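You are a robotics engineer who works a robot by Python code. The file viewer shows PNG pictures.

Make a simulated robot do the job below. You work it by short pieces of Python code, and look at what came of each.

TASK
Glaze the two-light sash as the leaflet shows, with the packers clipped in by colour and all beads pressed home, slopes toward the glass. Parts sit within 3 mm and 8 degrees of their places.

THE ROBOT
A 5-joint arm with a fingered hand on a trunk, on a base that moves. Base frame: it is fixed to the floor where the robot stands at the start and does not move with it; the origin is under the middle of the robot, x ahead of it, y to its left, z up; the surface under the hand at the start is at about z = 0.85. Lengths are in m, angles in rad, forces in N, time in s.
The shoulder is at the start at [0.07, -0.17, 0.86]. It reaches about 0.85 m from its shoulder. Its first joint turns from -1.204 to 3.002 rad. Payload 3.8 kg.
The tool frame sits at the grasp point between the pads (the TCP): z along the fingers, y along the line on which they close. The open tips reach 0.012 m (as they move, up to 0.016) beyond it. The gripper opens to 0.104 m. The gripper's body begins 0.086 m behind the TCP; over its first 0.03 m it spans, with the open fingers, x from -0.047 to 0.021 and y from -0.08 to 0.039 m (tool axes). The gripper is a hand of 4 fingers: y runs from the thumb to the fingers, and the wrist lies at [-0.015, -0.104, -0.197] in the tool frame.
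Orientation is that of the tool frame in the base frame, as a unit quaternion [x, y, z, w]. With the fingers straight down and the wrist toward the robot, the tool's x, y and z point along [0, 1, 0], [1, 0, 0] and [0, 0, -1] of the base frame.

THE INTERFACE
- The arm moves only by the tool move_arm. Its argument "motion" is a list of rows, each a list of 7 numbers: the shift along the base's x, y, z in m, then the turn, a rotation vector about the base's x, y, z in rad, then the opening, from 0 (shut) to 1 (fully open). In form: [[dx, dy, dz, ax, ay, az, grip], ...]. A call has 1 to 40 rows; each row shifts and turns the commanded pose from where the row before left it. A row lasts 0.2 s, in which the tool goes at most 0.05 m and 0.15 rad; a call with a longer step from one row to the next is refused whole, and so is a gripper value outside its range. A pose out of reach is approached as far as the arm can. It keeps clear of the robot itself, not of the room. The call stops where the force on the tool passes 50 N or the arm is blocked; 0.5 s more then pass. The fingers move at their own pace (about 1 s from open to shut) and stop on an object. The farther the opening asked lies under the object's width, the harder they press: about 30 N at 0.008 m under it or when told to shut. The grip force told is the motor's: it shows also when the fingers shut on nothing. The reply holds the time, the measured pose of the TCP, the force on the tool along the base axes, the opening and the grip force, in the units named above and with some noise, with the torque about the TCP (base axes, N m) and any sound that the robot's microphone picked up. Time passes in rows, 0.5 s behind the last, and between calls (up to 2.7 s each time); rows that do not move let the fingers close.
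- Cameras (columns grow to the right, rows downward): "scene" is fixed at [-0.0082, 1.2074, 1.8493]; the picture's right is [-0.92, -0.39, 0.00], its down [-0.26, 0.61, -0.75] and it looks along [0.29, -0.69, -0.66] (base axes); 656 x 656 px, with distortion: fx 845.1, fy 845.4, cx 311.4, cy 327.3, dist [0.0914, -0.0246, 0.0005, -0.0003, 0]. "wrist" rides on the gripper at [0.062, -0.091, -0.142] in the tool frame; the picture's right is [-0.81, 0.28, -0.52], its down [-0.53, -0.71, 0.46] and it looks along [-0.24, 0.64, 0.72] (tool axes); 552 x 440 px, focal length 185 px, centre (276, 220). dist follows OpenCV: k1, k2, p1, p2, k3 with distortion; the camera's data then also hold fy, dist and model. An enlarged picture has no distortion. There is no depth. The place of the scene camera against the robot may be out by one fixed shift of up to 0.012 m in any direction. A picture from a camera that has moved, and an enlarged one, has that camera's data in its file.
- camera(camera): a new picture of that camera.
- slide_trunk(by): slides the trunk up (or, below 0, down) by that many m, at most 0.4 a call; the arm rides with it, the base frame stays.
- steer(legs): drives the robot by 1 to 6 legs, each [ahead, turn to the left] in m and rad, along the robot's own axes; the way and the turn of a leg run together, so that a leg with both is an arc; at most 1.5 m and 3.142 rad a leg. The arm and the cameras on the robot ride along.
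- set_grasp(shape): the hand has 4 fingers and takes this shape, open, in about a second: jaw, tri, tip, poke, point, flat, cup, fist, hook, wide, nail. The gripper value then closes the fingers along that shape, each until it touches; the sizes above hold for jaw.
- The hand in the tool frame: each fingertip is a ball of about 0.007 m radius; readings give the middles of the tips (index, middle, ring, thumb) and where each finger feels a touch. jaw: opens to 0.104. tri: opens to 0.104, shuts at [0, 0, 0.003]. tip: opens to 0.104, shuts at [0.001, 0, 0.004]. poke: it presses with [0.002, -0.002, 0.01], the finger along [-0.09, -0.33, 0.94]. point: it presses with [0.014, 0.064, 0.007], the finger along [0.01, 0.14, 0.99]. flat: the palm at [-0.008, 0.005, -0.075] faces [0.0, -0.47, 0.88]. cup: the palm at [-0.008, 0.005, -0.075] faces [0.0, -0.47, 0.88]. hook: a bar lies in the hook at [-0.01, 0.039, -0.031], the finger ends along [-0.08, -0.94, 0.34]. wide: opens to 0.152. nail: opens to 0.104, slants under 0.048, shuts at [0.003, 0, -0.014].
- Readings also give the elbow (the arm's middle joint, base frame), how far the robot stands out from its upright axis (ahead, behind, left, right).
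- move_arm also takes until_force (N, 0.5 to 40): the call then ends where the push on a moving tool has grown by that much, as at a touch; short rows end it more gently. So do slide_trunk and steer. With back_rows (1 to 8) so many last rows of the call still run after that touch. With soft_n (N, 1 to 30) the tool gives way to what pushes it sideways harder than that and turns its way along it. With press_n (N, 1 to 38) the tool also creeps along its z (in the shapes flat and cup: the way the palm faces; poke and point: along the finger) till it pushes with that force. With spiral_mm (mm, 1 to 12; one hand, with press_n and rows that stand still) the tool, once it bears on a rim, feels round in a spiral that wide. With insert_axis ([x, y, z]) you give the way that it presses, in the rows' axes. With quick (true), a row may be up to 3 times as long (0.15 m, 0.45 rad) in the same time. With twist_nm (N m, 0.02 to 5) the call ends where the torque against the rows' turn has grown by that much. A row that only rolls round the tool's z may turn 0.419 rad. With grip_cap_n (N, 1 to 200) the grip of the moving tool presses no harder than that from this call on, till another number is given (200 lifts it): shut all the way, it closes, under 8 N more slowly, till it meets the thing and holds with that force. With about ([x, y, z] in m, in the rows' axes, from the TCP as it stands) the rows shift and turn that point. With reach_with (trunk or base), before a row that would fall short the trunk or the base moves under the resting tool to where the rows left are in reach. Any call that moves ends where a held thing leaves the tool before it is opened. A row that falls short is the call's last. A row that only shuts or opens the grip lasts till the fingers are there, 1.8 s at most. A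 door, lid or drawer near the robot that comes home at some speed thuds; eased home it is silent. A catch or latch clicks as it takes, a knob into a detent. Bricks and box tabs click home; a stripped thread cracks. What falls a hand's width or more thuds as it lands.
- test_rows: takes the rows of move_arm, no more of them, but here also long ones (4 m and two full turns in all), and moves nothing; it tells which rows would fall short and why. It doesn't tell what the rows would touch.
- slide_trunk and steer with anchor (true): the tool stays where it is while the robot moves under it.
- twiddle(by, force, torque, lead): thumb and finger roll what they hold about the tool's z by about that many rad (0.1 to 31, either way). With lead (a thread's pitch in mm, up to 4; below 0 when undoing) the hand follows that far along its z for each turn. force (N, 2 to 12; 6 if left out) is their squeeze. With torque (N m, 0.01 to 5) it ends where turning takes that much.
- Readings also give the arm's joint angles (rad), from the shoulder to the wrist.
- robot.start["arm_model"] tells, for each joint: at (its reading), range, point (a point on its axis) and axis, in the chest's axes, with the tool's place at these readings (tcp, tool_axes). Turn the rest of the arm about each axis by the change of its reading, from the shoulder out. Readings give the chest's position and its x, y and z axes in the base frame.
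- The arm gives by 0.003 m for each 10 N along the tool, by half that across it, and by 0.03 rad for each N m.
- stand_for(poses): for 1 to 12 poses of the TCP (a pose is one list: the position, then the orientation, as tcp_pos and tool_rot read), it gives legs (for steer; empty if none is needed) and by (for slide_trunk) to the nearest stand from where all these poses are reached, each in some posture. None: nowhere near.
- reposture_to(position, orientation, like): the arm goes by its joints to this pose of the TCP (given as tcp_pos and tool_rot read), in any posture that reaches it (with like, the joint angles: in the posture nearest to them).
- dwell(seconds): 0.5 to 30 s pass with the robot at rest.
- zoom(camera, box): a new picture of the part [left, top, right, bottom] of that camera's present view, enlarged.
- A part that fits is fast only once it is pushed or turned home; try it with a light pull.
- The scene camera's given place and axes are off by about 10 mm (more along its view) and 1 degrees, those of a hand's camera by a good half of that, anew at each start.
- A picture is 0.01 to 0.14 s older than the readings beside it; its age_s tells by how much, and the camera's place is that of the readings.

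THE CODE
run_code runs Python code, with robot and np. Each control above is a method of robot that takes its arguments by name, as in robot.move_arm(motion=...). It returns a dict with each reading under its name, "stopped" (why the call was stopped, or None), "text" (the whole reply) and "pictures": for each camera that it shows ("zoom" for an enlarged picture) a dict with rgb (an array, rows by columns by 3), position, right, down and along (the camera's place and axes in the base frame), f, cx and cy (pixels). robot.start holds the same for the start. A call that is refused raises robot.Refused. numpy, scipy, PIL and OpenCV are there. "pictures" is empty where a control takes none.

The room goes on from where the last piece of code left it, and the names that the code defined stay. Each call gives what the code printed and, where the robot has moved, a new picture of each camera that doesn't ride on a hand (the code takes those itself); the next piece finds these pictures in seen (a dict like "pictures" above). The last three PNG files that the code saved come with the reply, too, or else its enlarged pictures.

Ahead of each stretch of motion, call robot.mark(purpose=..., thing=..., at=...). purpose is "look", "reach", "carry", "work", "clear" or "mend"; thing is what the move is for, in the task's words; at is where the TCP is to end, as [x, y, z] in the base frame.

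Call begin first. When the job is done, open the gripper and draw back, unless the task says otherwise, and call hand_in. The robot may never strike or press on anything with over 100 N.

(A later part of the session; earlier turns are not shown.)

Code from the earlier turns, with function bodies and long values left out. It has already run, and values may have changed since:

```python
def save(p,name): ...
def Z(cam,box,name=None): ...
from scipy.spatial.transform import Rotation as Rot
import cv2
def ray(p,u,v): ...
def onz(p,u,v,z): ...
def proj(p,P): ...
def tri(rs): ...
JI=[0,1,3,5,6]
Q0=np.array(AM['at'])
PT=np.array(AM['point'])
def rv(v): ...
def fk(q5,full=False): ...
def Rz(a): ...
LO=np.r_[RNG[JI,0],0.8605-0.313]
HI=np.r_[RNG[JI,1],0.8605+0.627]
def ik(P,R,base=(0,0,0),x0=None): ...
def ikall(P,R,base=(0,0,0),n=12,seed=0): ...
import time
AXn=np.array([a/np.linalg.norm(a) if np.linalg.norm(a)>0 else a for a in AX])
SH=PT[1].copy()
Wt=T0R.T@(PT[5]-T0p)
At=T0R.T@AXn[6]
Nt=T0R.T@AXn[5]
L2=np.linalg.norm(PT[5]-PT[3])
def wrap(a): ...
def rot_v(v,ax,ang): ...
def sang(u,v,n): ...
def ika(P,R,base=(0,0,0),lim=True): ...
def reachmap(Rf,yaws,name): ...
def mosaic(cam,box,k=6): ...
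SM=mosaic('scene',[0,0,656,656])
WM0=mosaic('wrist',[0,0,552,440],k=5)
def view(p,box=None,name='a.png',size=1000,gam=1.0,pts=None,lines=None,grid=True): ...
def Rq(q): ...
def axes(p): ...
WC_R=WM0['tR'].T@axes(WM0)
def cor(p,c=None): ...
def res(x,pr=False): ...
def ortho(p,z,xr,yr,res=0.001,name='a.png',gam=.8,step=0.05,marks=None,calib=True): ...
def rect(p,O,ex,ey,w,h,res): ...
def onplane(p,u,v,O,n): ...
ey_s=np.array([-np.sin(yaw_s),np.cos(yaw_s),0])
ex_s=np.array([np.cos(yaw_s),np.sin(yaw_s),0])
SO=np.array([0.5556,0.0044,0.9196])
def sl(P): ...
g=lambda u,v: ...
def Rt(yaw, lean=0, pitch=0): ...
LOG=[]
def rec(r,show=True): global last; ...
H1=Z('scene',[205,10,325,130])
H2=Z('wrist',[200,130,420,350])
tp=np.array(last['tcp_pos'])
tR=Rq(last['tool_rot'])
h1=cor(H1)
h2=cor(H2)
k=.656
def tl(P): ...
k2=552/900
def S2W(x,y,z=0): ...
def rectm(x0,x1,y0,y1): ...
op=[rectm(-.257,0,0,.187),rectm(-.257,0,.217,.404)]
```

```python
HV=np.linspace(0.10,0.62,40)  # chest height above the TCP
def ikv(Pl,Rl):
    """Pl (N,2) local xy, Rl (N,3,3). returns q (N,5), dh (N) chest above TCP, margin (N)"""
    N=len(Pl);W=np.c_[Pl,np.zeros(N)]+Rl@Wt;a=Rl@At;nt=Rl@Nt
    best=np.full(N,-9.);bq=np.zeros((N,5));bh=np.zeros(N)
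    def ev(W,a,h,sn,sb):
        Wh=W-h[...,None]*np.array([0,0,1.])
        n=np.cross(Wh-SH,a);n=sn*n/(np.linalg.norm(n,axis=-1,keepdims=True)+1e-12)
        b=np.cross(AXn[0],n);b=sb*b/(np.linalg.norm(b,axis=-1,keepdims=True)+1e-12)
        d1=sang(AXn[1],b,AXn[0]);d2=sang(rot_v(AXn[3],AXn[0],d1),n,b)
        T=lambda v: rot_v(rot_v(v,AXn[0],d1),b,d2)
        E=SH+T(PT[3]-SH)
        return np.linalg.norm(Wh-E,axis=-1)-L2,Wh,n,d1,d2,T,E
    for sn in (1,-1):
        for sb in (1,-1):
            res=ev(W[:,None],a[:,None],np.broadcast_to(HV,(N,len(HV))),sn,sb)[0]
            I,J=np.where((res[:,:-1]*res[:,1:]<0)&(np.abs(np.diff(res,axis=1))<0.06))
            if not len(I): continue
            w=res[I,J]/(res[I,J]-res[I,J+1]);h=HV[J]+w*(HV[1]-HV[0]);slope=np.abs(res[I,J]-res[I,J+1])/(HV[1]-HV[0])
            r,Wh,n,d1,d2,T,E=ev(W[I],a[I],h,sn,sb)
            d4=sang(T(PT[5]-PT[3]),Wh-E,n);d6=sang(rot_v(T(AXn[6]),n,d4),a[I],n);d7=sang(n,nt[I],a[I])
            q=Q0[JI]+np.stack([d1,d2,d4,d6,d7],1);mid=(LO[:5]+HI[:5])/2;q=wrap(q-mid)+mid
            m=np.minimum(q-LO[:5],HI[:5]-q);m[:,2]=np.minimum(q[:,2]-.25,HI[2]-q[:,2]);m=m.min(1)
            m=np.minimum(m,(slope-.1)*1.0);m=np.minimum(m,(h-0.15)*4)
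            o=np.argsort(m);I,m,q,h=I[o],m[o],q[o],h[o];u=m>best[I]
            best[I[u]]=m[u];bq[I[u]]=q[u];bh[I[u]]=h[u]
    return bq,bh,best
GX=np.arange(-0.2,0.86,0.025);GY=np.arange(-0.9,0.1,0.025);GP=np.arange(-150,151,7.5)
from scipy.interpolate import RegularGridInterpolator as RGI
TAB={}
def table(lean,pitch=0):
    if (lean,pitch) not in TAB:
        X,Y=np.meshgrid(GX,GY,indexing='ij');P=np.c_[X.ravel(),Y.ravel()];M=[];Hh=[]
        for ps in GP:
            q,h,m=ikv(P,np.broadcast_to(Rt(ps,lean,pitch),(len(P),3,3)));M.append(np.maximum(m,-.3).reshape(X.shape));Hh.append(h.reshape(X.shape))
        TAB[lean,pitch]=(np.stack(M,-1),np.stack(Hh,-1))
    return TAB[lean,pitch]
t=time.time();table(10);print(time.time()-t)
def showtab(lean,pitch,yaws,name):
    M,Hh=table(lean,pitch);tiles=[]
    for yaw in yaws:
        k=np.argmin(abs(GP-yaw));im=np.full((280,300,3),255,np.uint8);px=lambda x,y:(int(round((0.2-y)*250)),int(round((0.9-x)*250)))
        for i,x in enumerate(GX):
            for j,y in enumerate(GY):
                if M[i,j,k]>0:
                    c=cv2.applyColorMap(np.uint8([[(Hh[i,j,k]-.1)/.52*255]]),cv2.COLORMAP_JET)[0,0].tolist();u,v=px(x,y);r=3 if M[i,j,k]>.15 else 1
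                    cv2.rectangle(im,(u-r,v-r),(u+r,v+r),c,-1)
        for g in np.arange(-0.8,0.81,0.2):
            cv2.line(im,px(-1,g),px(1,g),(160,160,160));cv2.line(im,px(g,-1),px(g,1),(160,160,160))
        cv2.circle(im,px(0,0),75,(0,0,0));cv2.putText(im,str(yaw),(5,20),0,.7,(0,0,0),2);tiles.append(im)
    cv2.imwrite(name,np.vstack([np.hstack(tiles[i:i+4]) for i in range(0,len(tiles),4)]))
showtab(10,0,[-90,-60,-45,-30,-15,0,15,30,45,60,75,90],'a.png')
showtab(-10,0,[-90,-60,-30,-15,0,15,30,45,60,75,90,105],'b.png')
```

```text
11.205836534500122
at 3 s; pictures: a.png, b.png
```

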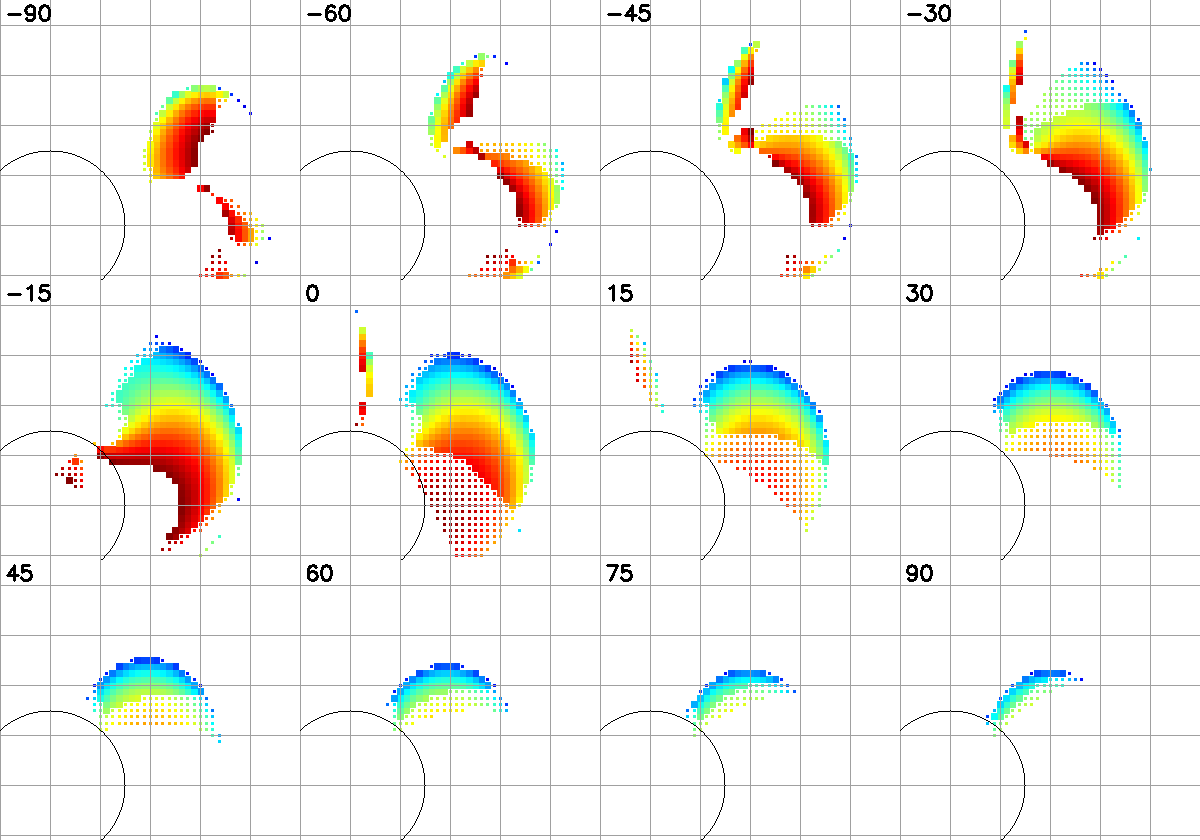

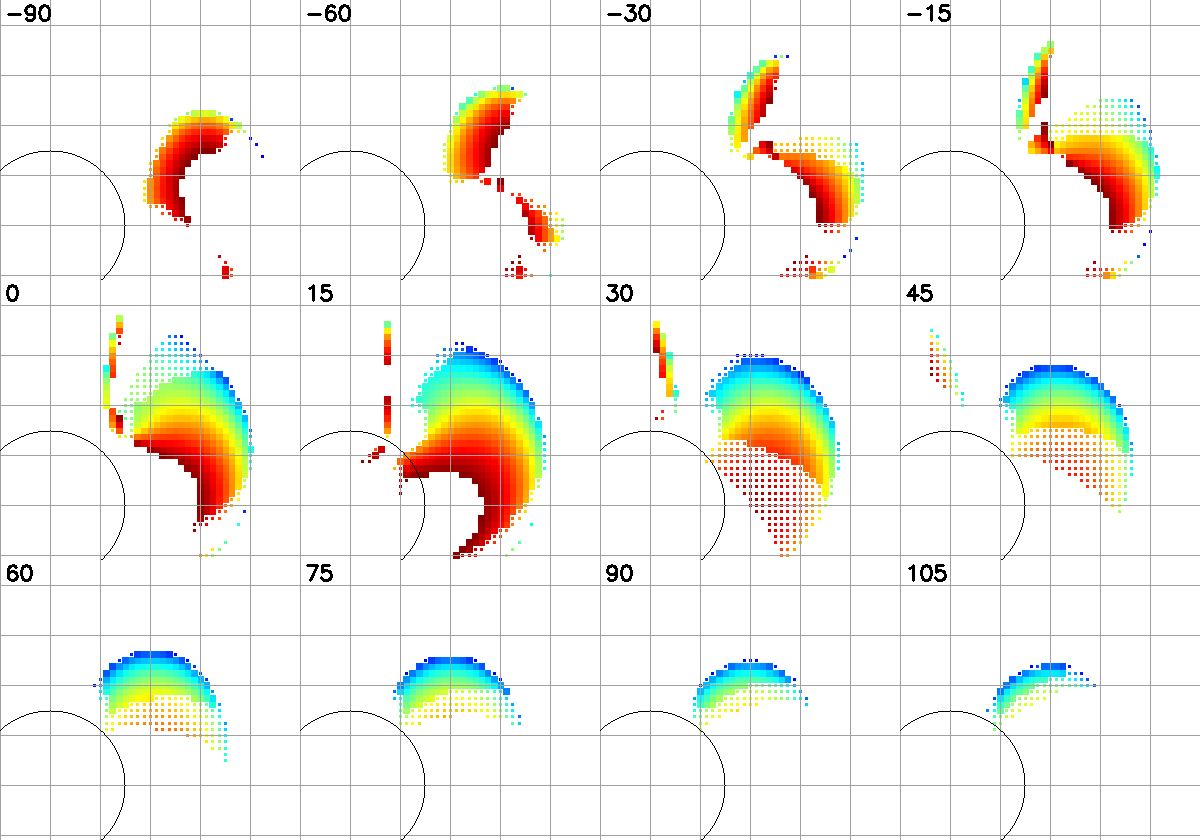

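```python
BX=np.arange(-0.3,0.3,0.02);BY=np.arange(-0.5,1.0,0.02);BT=np.arange(-60,151,7.5)
B3=np.stack(np.meshgrid(BX,BY,BT,indexing='ij'),-1).reshape(-1,3)
def basefree(B):
    th=np.radians(B[:,2]);c,s=np.cos(th),np.sin(th);m=np.full(len(B),9.)
    for lx,ly in [(-.17,-.135),(-.17,.125),(-.05,-.135),(-.05,.125)]:
        m=np.minimum(m,0.205-(B[:,0]+c*lx-s*ly))
    for L in [(0.269,-0.457),(0.258,-0.63),(0.245,0.847),(0.45,-0.457),(0.43,0.85)]:
        m=np.minimum(m,np.hypot(B[:,0]-L[0],B[:,1]-L[1])-0.32-0.04)
    return m
FREE=basefree(B3)>0.015
def feas(x,y,z,yaw,lean,pitch=0,hmax=1.42,B=None):
    B=B3 if B is None else B
    M,Hh=table(lean,pitch);th=np.radians(B[:,2]);c,s=np.cos(th),np.sin(th);dx=x-B[:,0];dy=y-B[:,1]
    Q=np.c_[c*dx+s*dy,-s*dx+c*dy,(yaw-B[:,2]+180)%360-180]
    m=RGI((GX,GY,GP),M,bounds_error=False,fill_value=-1)(Q);h=RGI((GX,GY,GP),Hh,bounds_error=False,fill_value=0)(Q)+z
    return np.where(basefree(B)>0.015,np.minimum(m,(hmax+.04-h)*4),-1)
def best(ms,n=3):
    m=np.min(ms,0);o=np.argsort(-m)[:n];return [(np.round(B3[i],2).tolist(),round(float(m[i]),2)) for i in o]
PK={}
for nm,y in zip(['g0','b0','g1','r','b1'],[.3476,.2796,.2116,.1436,.0756]):
    PK[nm+'n']=(0.6350+(0.3476-y)*.0175,y);PK[nm+'f']=(0.678+(0.3476-y)*.0175,y+.001)
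TG={'B1':(-.2527,.046),'B2':(-.2527,.141),'B3':(-.2527,.263),'B4':(-.2527,.358),'G1':(-.1285,.0043),'G2':(-.1285,.1827),'G3':(-.1285,.2213),'G4':(-.1285,.3997),'R1':(-.0043,.0935),'R2':(-.0043,.3105)}
TW={k:S2W(*v)[:2] for k,v in TG.items()}
print('blue')
for p in ['b1n','b1f','b0n','b0f']:
    for t_ in ['B1','B2','B3','B4']: print(p,t_,best([feas(*PK[p],.91,91,10),feas(*TW[t_],.895,91,10)],2))
print('all',best([feas(*PK[p],.91,91,10) for p in ['b1n','b1f']]+[feas(*TW[t_],.895,91,10) for t_ in ['B1','B2']]),best([feas(*PK[p],.91,91,10) for p in ['b0n','b0f']]+[feas(*TW[t_],.895,91,10) for t_ in ['B3','B4']]))
print('green')
for p in ['g1n','g0n']:
    for t_,opts in [('G1',[(181,10),(1,-10)]),('G3',[(181,10),(1,-10)]),('G2',[(1,10),(181,-10)]),('G4',[(1,10),(181,-10)])]:
        for yw,ln in opts: print(p,t_,yw,ln,best([feas(*PK[p],.91,91,ln),feas(*TW[t_],.895,yw,ln)],1),best([feas(*PK[p],.91,yw-90 if yw<90 else 91,-ln if 0 else ln),feas(*TW[t_],.895,yw,ln)],1),best([feas(*TW[t_],.895,yw,ln)],1))
print('red',best([feas(*PK[p],.91,91,-10) for p in ['rn','rf']]+[feas(*TW[t_],.895,91,-10) for t_ in ['R1','R2']]))
```

```text
blue
b1n B1 [([-0.04, -0.24, 82.5], 0.21), ([-0.06, -0.2, 75.0], 0.21)]
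b1n B2 [([-0.04, -0.24, 82.5], 0.26), ([-0.04, -0.22, 82.5], 0.25)]
b1n B3 [([0.0, -0.18, 105.0], 0.25), ([0.0, -0.16, 105.0], 0.24)]
b1n B4 [([0.0, -0.16, 105.0], 0.24), ([0.0, -0.18, 105.0], 0.24)]
b1f B1 [([-0.02, -0.2, 82.5], 0.17), ([-0.02, -0.2, 90.0], 0.16)]
b1f B2 [([-0.02, -0.2, 82.5], 0.22), ([0.0, -0.18, 90.0], 0.22)]
b1f B3 [([-0.02, -0.16, 82.5], 0.23), ([0.02, -0.16, 97.5], 0.22)]
b1f B4 [([0.02, -0.16, 97.5], 0.22), ([0.0, -0.18, 97.5], 0.22)]
b0n B1 [([0.0, -0.18, 90.0], 0.14), ([0.0, -0.16, 90.0], 0.12)]
b0n B2 [([0.0, -0.18, 97.5], 0.21), ([0.0, -0.16, 97.5], 0.21)]
b0n B3 [([0.0, -0.14, 90.0], 0.26), ([0.02, -0.16, 90.0], 0.26)]
b0n B4 [([-0.02, -0.06, 82.5], 0.27), ([-0.04, -0.06, 82.5], 0.27)]
b0f B1 [([0.04, -0.16, 90.0], 0.11), ([0.02, -0.14, 90.0], 0.1)]
b0f B2 [([0.02, -0.14, 97.5], 0.2), ([0.02, -0.12, 97.5], 0.18)]
b0f B3 [([0.02, -0.12, 97.5], 0.24), ([0.0, -0.1, 97.5], 0.23)]
b0f B4 [([0.02, -0.1, 90.0], 0.25), ([0.02, -0.08, 90.0], 0.25)]
all [([-0.02, -0.2, 82.5], 0.17), ([-0.02, -0.2, 90.0], 0.16), ([-0.04, -0.18, 82.5], 0.15)] [([0.02, -0.12, 97.5], 0.24), ([0.0, -0.1, 97.5], 0.23), ([0.02, -0.1, 97.5], 0.23)]
green
g1n G1 181 10 [([0.06, -0.14, 67.5], -0.14)] [([0.06, -0.14, 67.5], -0.14)] [([-0.12, -0.28, 67.5], 0.03)]
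g1n G1 1 -10 [([-0.06, 0.02, 60.0], 0.32)] [([-0.06, 0.58, 37.5], 0.1)] [([-0.24, 0.12, 22.5], 0.6)]
g1n G3 181 10 [([0.02, -0.16, 82.5], 0.15)] [([0.02, -0.16, 82.5], 0.15)] [([0.02, -0.16, 82.5], 0.15)]
g1n G3 1 -10 [([-0.1, 0.24, 45.0], 0.3)] [([-0.06, 0.28, 52.5], 0.23)] [([-0.2, 0.34, 22.5], 0.57)]
g1n G2 1 10 [([-0.04, -0.06, 75.0], 0.27)] [([-0.04, 0.6, 22.5], 0.21)] [([-0.24, -0.12, 60.0], 0.61)]
g1n G2 181 -10 [([-0.02, -0.16, 75.0], 0.26)] [([-0.02, -0.16, 75.0], 0.26)] [([-0.02, -0.16, 75.0], 0.26)]
g1n G4 1 10 [([0.0, -0.16, 105.0], 0.25)] [([-0.08, 0.46, 37.5], 0.32)] [([-0.24, 0.1, 60.0], 0.61)]
g1n G4 181 -10 [([0.0, 0.0, 82.5], 0.25)] [([0.0, 0.0, 82.5], 0.25)] [([0.06, 0.02, 82.5], 0.3)]
g0n G1 181 10 [([-0.04, 0.58, 45.0], -0.24)] [([-0.04, 0.58, 45.0], -0.24)] [([-0.12, -0.28, 67.5], 0.03)]
g0n G1 1 -10 [([-0.04, -0.04, 75.0], 0.27)] [([-0.04, 0.6, 37.5], 0.15)] [([-0.24, 0.12, 22.5], 0.6)]
g0n G3 181 10 [([0.06, -0.12, 82.5], 0.12)] [([0.06, -0.12, 82.5], 0.12)] [([0.02, -0.16, 82.5], 0.15)]
g0n G3 1 -10 [([-0.08, 0.24, 52.5], 0.34)] [([-0.02, 0.26, 60.0], 0.08)] [([-0.2, 0.34, 22.5], 0.57)]
g0n G2 1 10 [([-0.02, -0.02, 82.5], 0.27)] [([-0.1, 0.68, 37.5], 0.25)] [([-0.24, -0.12, 60.0], 0.61)]
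g0n G2 181 -10 [([0.06, -0.1, 75.0], 0.19)] [([0.06, -0.1, 75.0], 0.19)] [([-0.02, -0.16, 75.0], 0.26)]
g0n G4 1 10 [([-0.06, 0.18, 67.5], 0.26)] [([-0.12, 0.36, 60.0], 0.27)] [([-0.24, 0.1, 60.0], 0.61)]
g0n G4 181 -10 [([-0.04, 0.06, 75.0], 0.25)] [([-0.04, 0.06, 75.0], 0.25)] [([0.06, 0.02, 82.5], 0.3)]
red [([-0.08, -0.12, 75.0], 0.25), ([-0.06, -0.12, 75.0], 0.25), ([-0.04, -0.12, 75.0], 0.25)]
at 3 s; pictures: none, as the robot has not moved
```

```python
def ikw(P,R,base):
    Rb=Rz(base[2]);Pl=Rb.T@(np.array(P)-[base[0],base[1],0])
    q,h,m=ikv(Pl[None,:2],(Rb.T@R)[None]);return q[0],h[0]+P[2],m[0]
for base in [(0.0,-0.17,90),(0.01,-0.16,92),(-0.01,-0.18,88),(0.0,-0.17,95)]:
    print(base,basefree(np.array([base])));b=(base[0],base[1],np.radians(base[2]))
    for p,t_,pit in [('b1n','B2',5),('b1f','B1',-5),('b0n','B4',5),('b0f','B3',-5)]:
        print('  ',p,*ikw([*PK[p],.91],Rt(91,10,pit),b),'|',t_,*ikw([*TW[t_],.895],Rt(91,10,pit),b))
```

```text
(0.0, -0.17, 90) [0.0334]
   b1n [-0.867   1.3283  0.9174  0.799   1.4303] 1.3553693985739408 0.28487409541588793 | B2 [-0.8857  1.2089  2.2153 -0.4933  1.3096] 1.332204697652613 0.26619231772699337
   b1f [-1.0132  1.5356  0.7585  0.9696  1.6135] 1.2925414453686734 0.1387107689204663 | B1 [-1.078   1.1532  2.1785 -0.4355  1.2259] 1.3795137035216471 0.07389473399355562
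   b0n [-0.7967  1.8135  0.9346  0.7818  1.9205] 1.174038882368805 0.3094107899106816 | B4 [-0.6952  2.3347  2.0145 -0.2475  2.4489] 1.1380230577164496 0.2308988279238786
   b0f [0. 0. 0. 0. 0.] 0.91 -9.0 | B3 [-0.8982  2.1738  2.1093 -0.3472  2.2608] 1.2426050427431239 0.25367311692183625
(0.01, -0.16, 92) [0.0341]
   b1n [-0.8674  1.2534  0.8932  0.8016  1.3816] 1.3776606385473738 0.28454497404891965 | B2 [-0.8941  1.0645  2.1792 -0.4737  1.1911] 1.355720321205615 0.25779532504919445
   b1f [-1.0187  1.4606  0.7708  0.9395  1.5676] 1.31745503541913 0.1332483584057902 | B1 [-1.086   1.0355  2.156  -0.4239  1.1379] 1.393850629560554 0.06591211391301122
   b0n [-0.8113  1.715   0.9786  0.7112  1.8465] 1.2201167384499136 0.34057750964891964 | B4 [-0.7329  2.2501  2.0628 -0.3404  2.3862] 1.1649658737013437 0.31552659008650785
   b0f [-0.9449  1.9672  0.4125  1.3086  2.0793] 1.0655863235416094 -0.061215723828648906 | B3 [-0.923   2.0927  2.1451 -0.4143  2.2064] 1.2577061174782136 0.22893901700981
(-0.01, -0.18, 88) [0.0332]
   b1n [-0.8636  1.4056  0.9344  0.8034  1.4817] 1.3309898089848233 0.2883615916293447 | B2 [-0.8727  1.3526  2.2369 -0.4973  1.4279] 1.3103570338481605 0.27632555835681893
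   b1f [-1.0051  1.613   0.7367  1.0101  1.662 ] 1.2640601861105876 0.14682642510028354 | B1 [-1.0674  1.2718  2.1932 -0.4383  1.3153] 1.365726343324948 0.08455176592021352
   b0n [-0.7742  1.9259  0.8538  0.8929  2.0093] 1.1119764695069667 0.17405960618388508 | B4 [-0.646   2.4196  1.9577 -0.1361  2.5137] 1.1036095531446015 0.14603897874352967
   b0f [0. 0. 0. 0. 0.] 0.91 -9.0 | B3 [-0.8681  2.2522  2.0717 -0.2737  2.3133] 1.2245884603140391 0.28386536241620686
(0.0, -0.17, 95) [0.0334]
   b1n [-0.8542  1.2265  0.7854  0.8728  1.3945] 1.373740936430012 0.29770988080802363 | B2 [-0.8786  0.9914  2.0548 -0.3857  1.1583] 1.3850672891941658 0.2733109915132337
   b1f [-1.0133  1.431   0.6563  1.0259  1.5827] 1.3045932634960185 0.13860618846575234 | B1 [-1.0707  0.9887  2.0581 -0.3552  1.1372] 1.4140957513678227 0.08126138645860492
   b0n [-0.8157  1.6788  0.8675  0.7861  1.8484] 1.2164980978344482 0.33619711760135385 | B4 [-0.7735  2.1263  2.0014 -0.3337  2.2976] 1.1925033998869992 0.37843531420780563
   b0f [0. 0. 0. 0. 0.] 0.91 -9.0 | B3 [-0.9491  1.9843  2.073  -0.3817  2.1395] 1.278827466351567 0.20277265413647405
at 3 s; pictures: none, as the robot has not moved
```

```python
def quat(R): return Rot.from_matrix(R).as_quat().tolist()
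def q7(q): return [q[0],q[1],0,q[2],0,q[3],q[4]]
def chest(r=None):
    r=r or last;A=np.array(r['chest axes']).T;U,_,Vt=np.linalg.svd(A);return np.array(r['chest position']),U@Vt
def fkw(q,r=None):
    c,A=chest(r);p,R=fk(q);return c+A@p,A@R
def cur(): return np.array(last['tcp_pos']),Rq(last['tool_rot'])
def qcur(): return np.array(last['joint angles'])[JI]
rec(robot.slide_trunk(by=0.4),False);rec(robot.slide_trunk(by=0.2))
qa,ha,m=ikw([*PK['b1n'],.91],Rt(91,10,5),(-0.005,-0.19,np.radians(88)));print(qa,ha,m)
P,R=fkw(qa);print(P)
try:
    rec(robot.reposture_to(position=P.tolist(),orientation=quat(R),like=q7(qa)))
except robot.Refused as e: print('refused',e)
```

```text
time_s: 10.7
tcp_pos: [0.5962, -0.0514, 1.7093]
tool_rot: [0.707, 0.707, 0.0, 0.0]
contact_force: [-0.7, -0.4, 0.2]
torque: [0.01, -0.01, 0.0]
gripper_width: 0.0501
finger_force: 0.2
shape: tip
fingertips: [[0.0, 0.0337, 0.0036], [-0.0092, -0.0025, -0.0468], [-0.0252, -0.0073, -0.0551], [-0.0004, -0.034, 0.0033]]
joint angles: [2.213, -0.169, 0.0, 0.37, 0.0, -1.937, 0.169]
elbow: [0.3208, -0.1099, 1.6837]
trunk travel left (down, up): [-0.913, 0.027]
robot x, y, heading: [-0.0015, 0.0021, 0.002]
stands out: [0.65, 0.272, 0.309, 0.309]
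chest position: [0.0004, -0.0011, 1.4596]
chest axes: [[1.0, 0.0, 0.0], [0.0, 1.0, 0.0001], [0.0, -0.0001, 1.0]]
[-0.8615  1.4178  0.9647  0.7728  1.494 ] 1.3303442458905979 0.2904378817958868
[ 0.2883 -0.6361  1.0392]
time_s: 19.8
tcp_pos: [0.2872, -0.6361, 1.0379]
tool_rot: [0.687, 0.72, 0.09, -0.033]
contact_force: [0.7, 0.5, 0.5]
torque: [-0.01, 0.0, -0.01]
gripper_width: 0.0502
finger_force: 0.0
shape: tip
fingertips: [[0.0, 0.0337, 0.0036], [-0.0092, -0.0025, -0.0468], [-0.0252, -0.0073, -0.0551], [-0.0004, -0.034, 0.0033]]
joint angles: [-0.862, 1.417, 0.0, 0.965, 0.0, 0.771, 1.494]
elbow: [0.051, -0.5034, 1.4053]
trunk travel left (down, up): [-0.913, 0.027]
robot x, y, heading: [-0.0015, 0.0021, 0.002]
stands out: [0.338, 0.272, 0.309, 0.738]
chest position: [0.0005, -0.0014, 1.4596]
chest axes: [[1.0, 0.0, 0.0], [0.0, 1.0, 0.0003], [0.0, -0.0003, 1.0]]
at 20 s; pictures: scene
```

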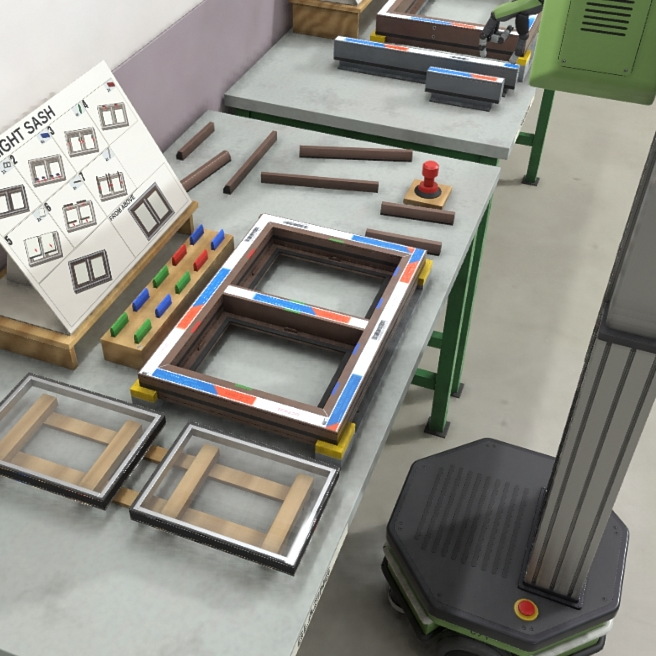

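```python
def tag(p,cam):
    p['cam']=cam;p['tp']=np.array(last['tcp_pos']);p['tR']=Rq(last['tool_rot']);p['tips']=np.array(last['fingertips']);return p
def ZZ(cam,box): return tag(Z(cam,[int(b) for b in box]),cam)
L1=ZZ('scene',[375,130,484,239]);view(L1,[180,100,500,500],'a.png',1000,gam=.8)
WM1=tag(mosaic('wrist',[0,0,420,440],k=4),'wrist');view(WM1,None,'b.png',1300,gam=.8)
H3=ZZ('scene',[460,0,569,109]);view(H3,None,'c.png',900,gam=.7)
print(WM1['tR'].T@(WM1['position']-WM1['tp']),Rot.from_matrix((WM1['tR'].T@axes(WM1))@WC_R.T).as_rotvec())
```

```text
[ 0.063  -0.0912 -0.1442] [-0.001   0.0012  0.0041]
at 20 s; pictures: a.png, b.png, c.png
```

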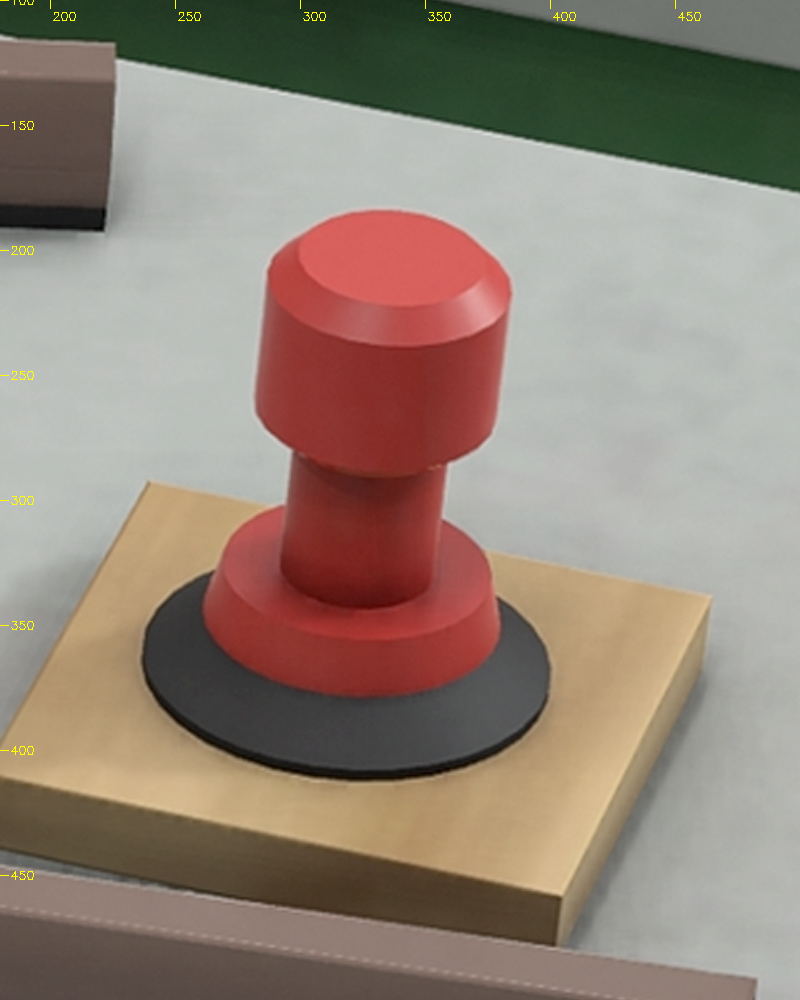

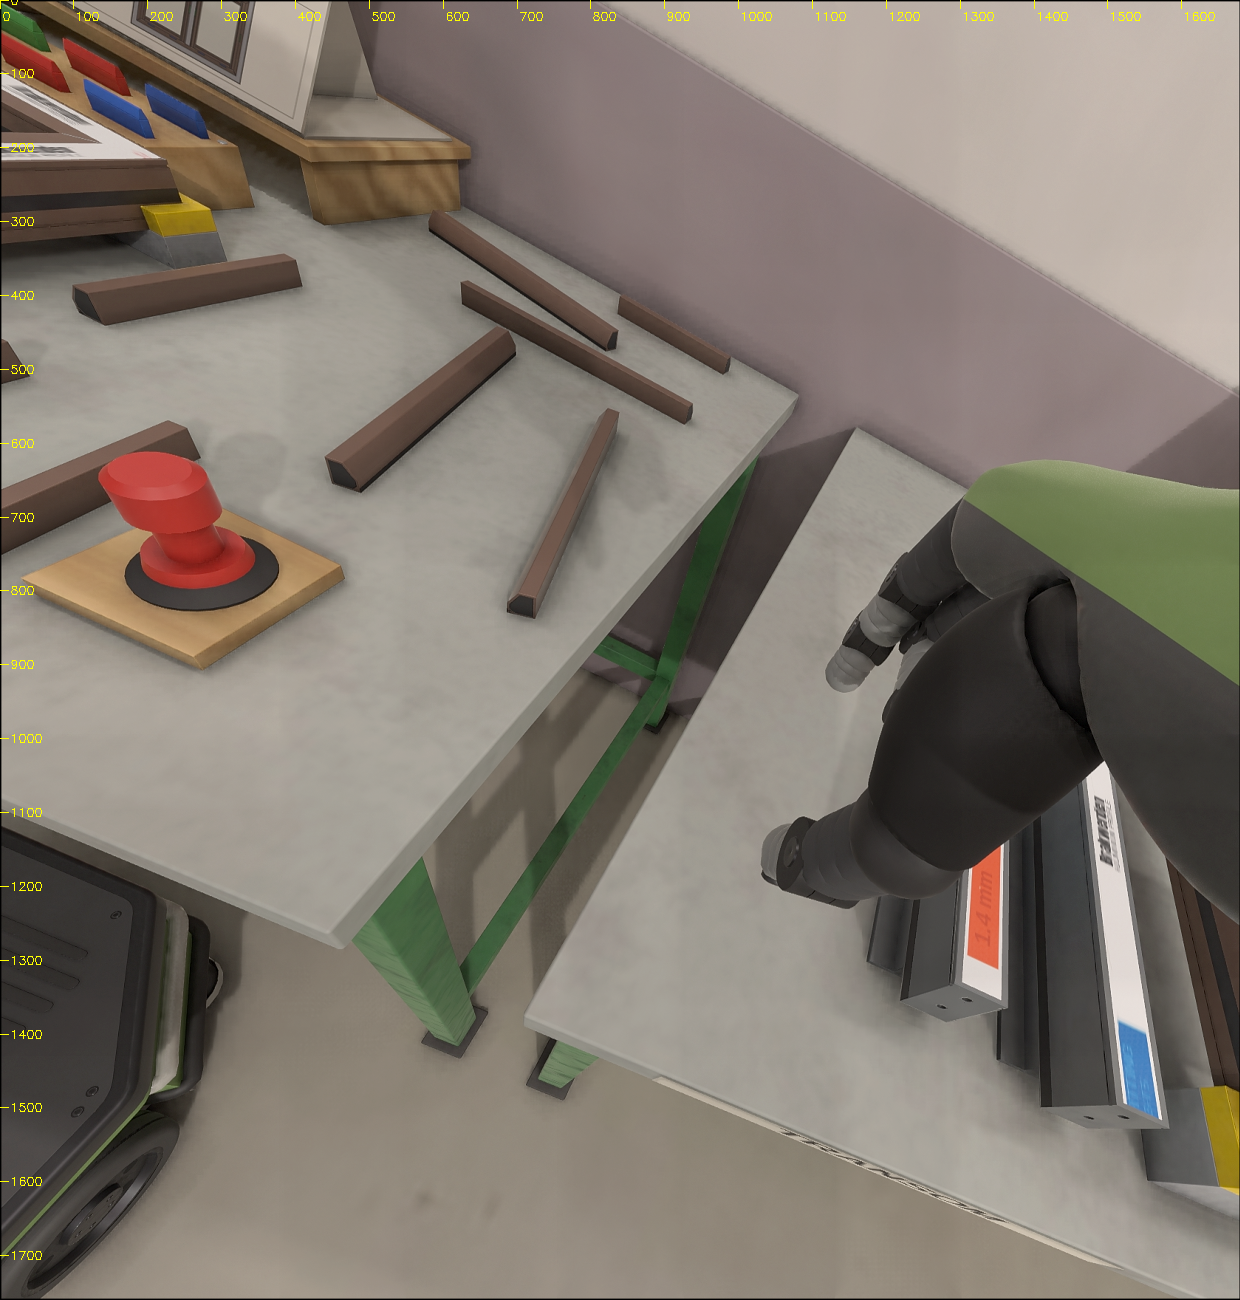

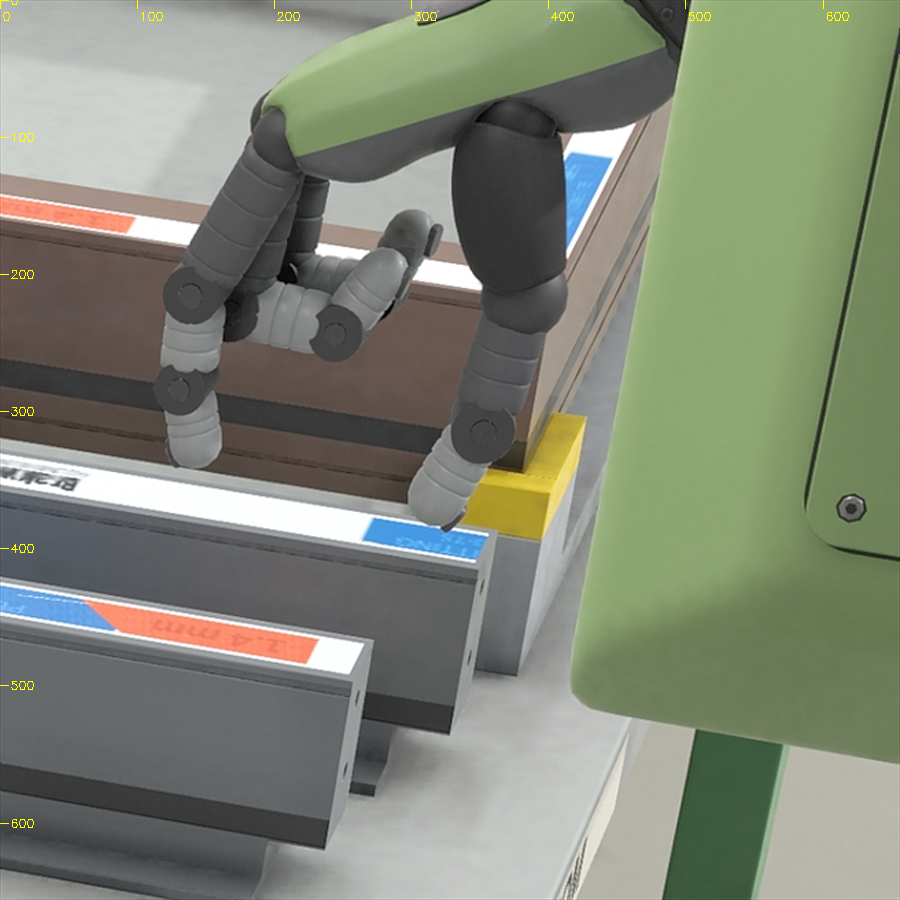

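```python
view(WM1,[0,50,700,550],'a.png',1400,gam=.75,grid=False);view(WM1,[400,250,1100,900],'b.png',1400,gam=.75,grid=False)
L2p=ZZ('scene',[355,135,464,264-20]);L3=ZZ('scene',[355,165,464,274]);SM2=tag(mosaic('scene',[250,135,470,270]),'scene');view(SM2,None,'c.png',SM2['rgb'].shape[1],gam=.75,grid=False);print(SM2['rgb'].shape)
```

```text
(811, 1317, 3)
at 20 s; pictures: a.png, b.png, c.png
```

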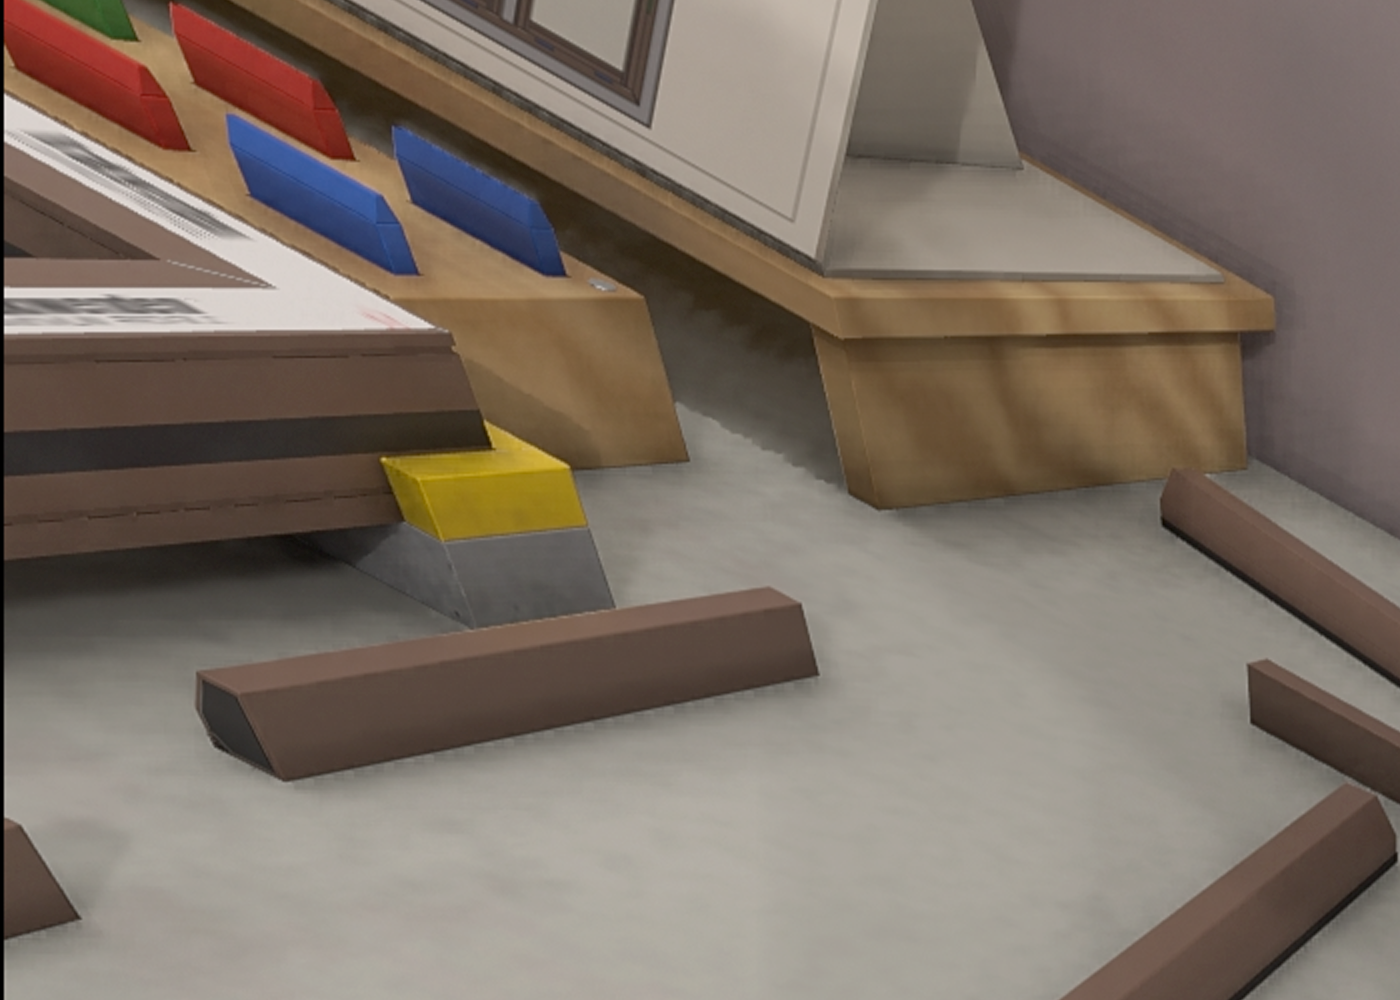

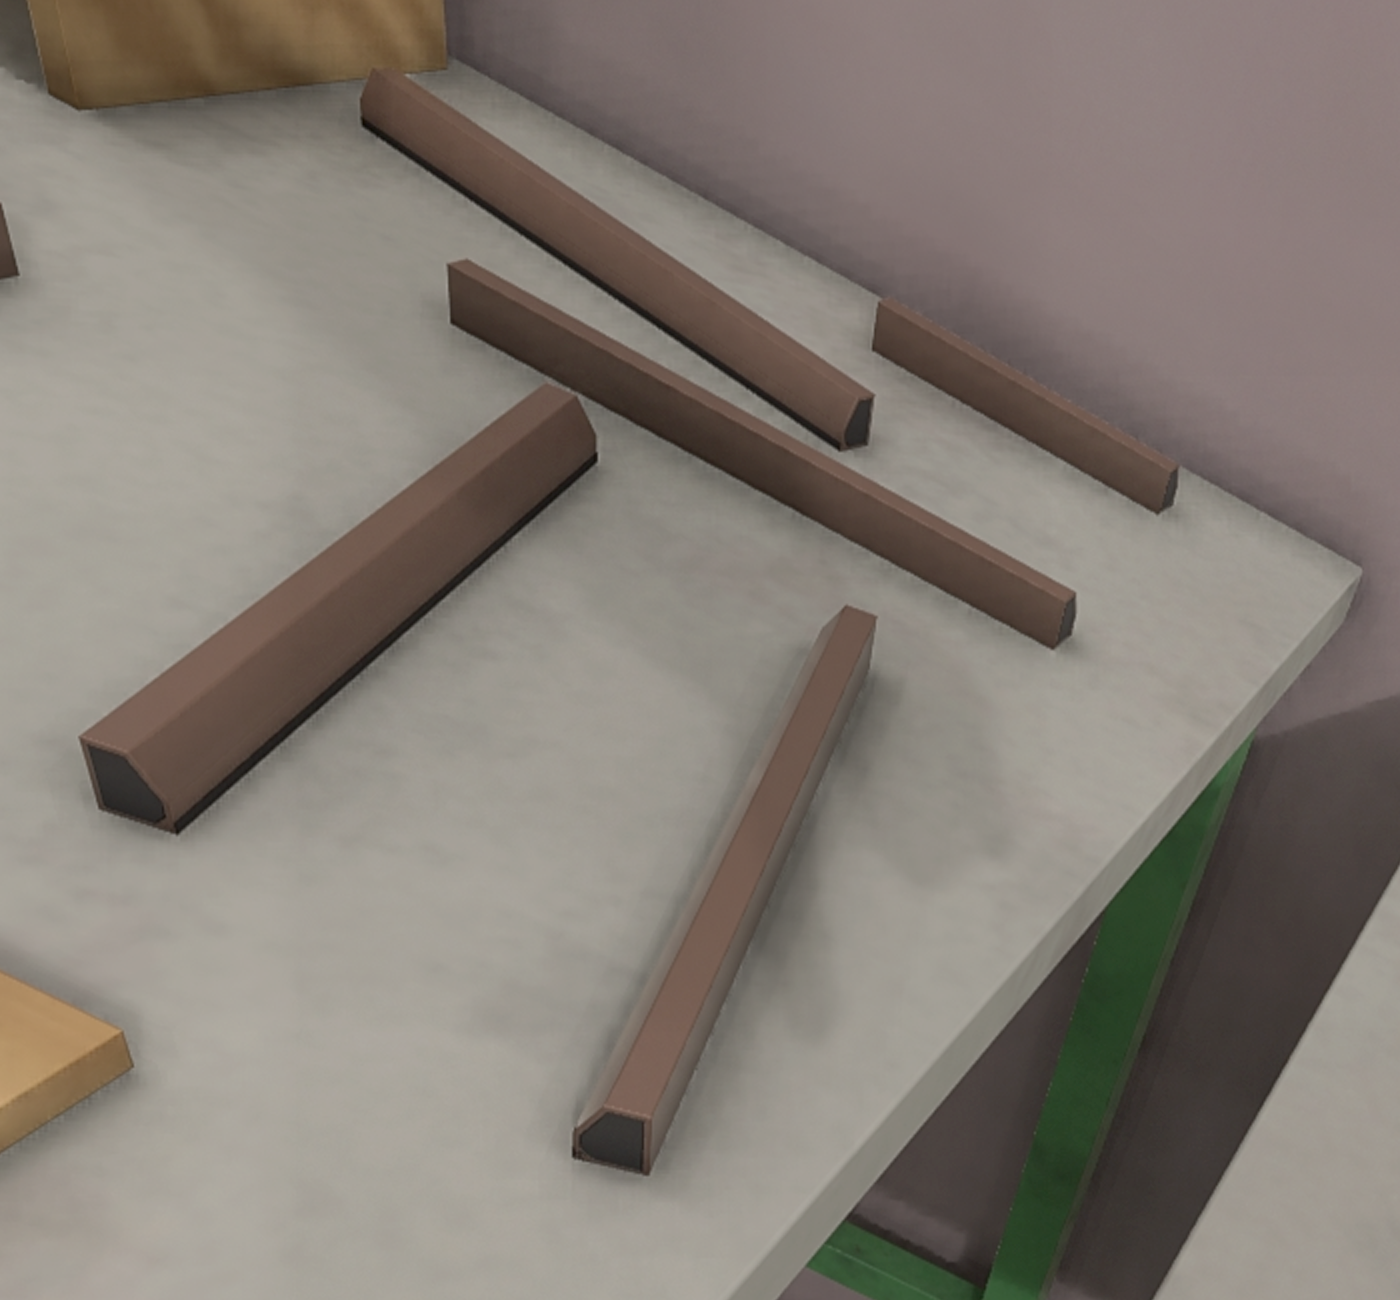

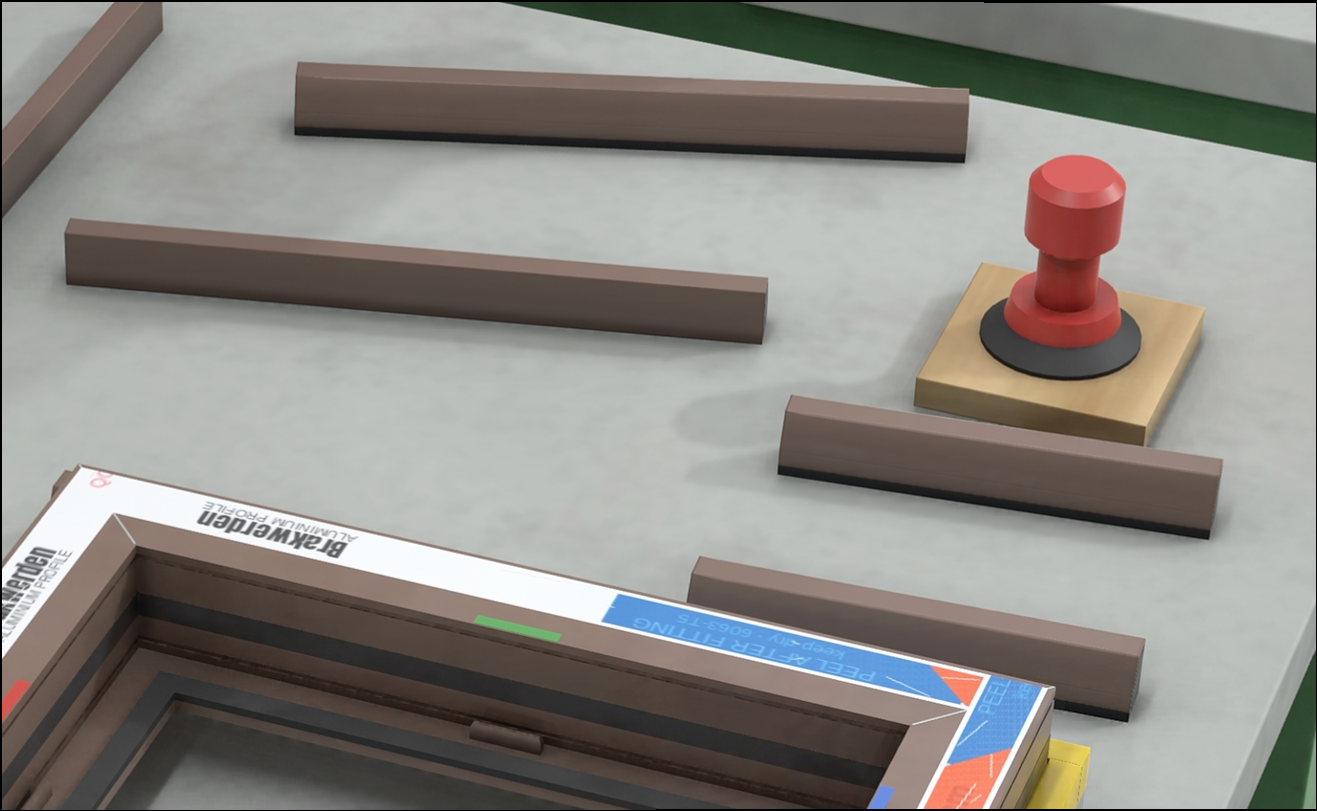

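```python
rec(robot.steer(legs=[[0,float(np.radians(88))],[-0.19,0]]))
WM2=tag(mosaic('wrist',[0,0,420,440],k=4),'wrist');view(WM2,None,'a.png',1300,gam=.8)
print(WM2['tR'].T@(WM2['position']-WM2['tp']),Rot.from_matrix((WM2['tR'].T@axes(WM2))@WC_R.T).as_rotvec())
```

```text
time_s: 25.3
tcp_pos: [0.639, 0.0755, 1.0375]
tool_rot: [-0.004, 0.995, 0.041, -0.087]
contact_force: [0.6, -0.4, 0.4]
torque: [-0.01, 0.01, 0.03]
gripper_width: 0.0502
finger_force: 0.0
shape: tip
fingertips: [[0.0, 0.0337, 0.0036], [-0.0092, -0.0025, -0.0468], [-0.0252, -0.0073, -0.0551], [-0.0004, -0.034, 0.0033]]
joint angles: [-0.86, 1.417, 0.0, 0.963, 0.0, 0.771, 1.494]
elbow: [0.5015, -0.1618, 1.4049]
trunk travel left (down, up): [-0.913, 0.027]
robot x, y, heading: [-0.0104, -0.191, 1.533]
stands out: [0.341, 0.272, 0.309, 0.738]
chest position: [-0.0075, -0.1882, 1.4609]
chest axes: [[0.035, 0.9994, -0.0026], [-0.9994, 0.035, 0.0003], [0.0004, 0.0026, 1.0]]
[ 0.063  -0.09   -0.1425] [-0.0006  0.0002  0.0007]
at 25 s; pictures: scene, a.png
```

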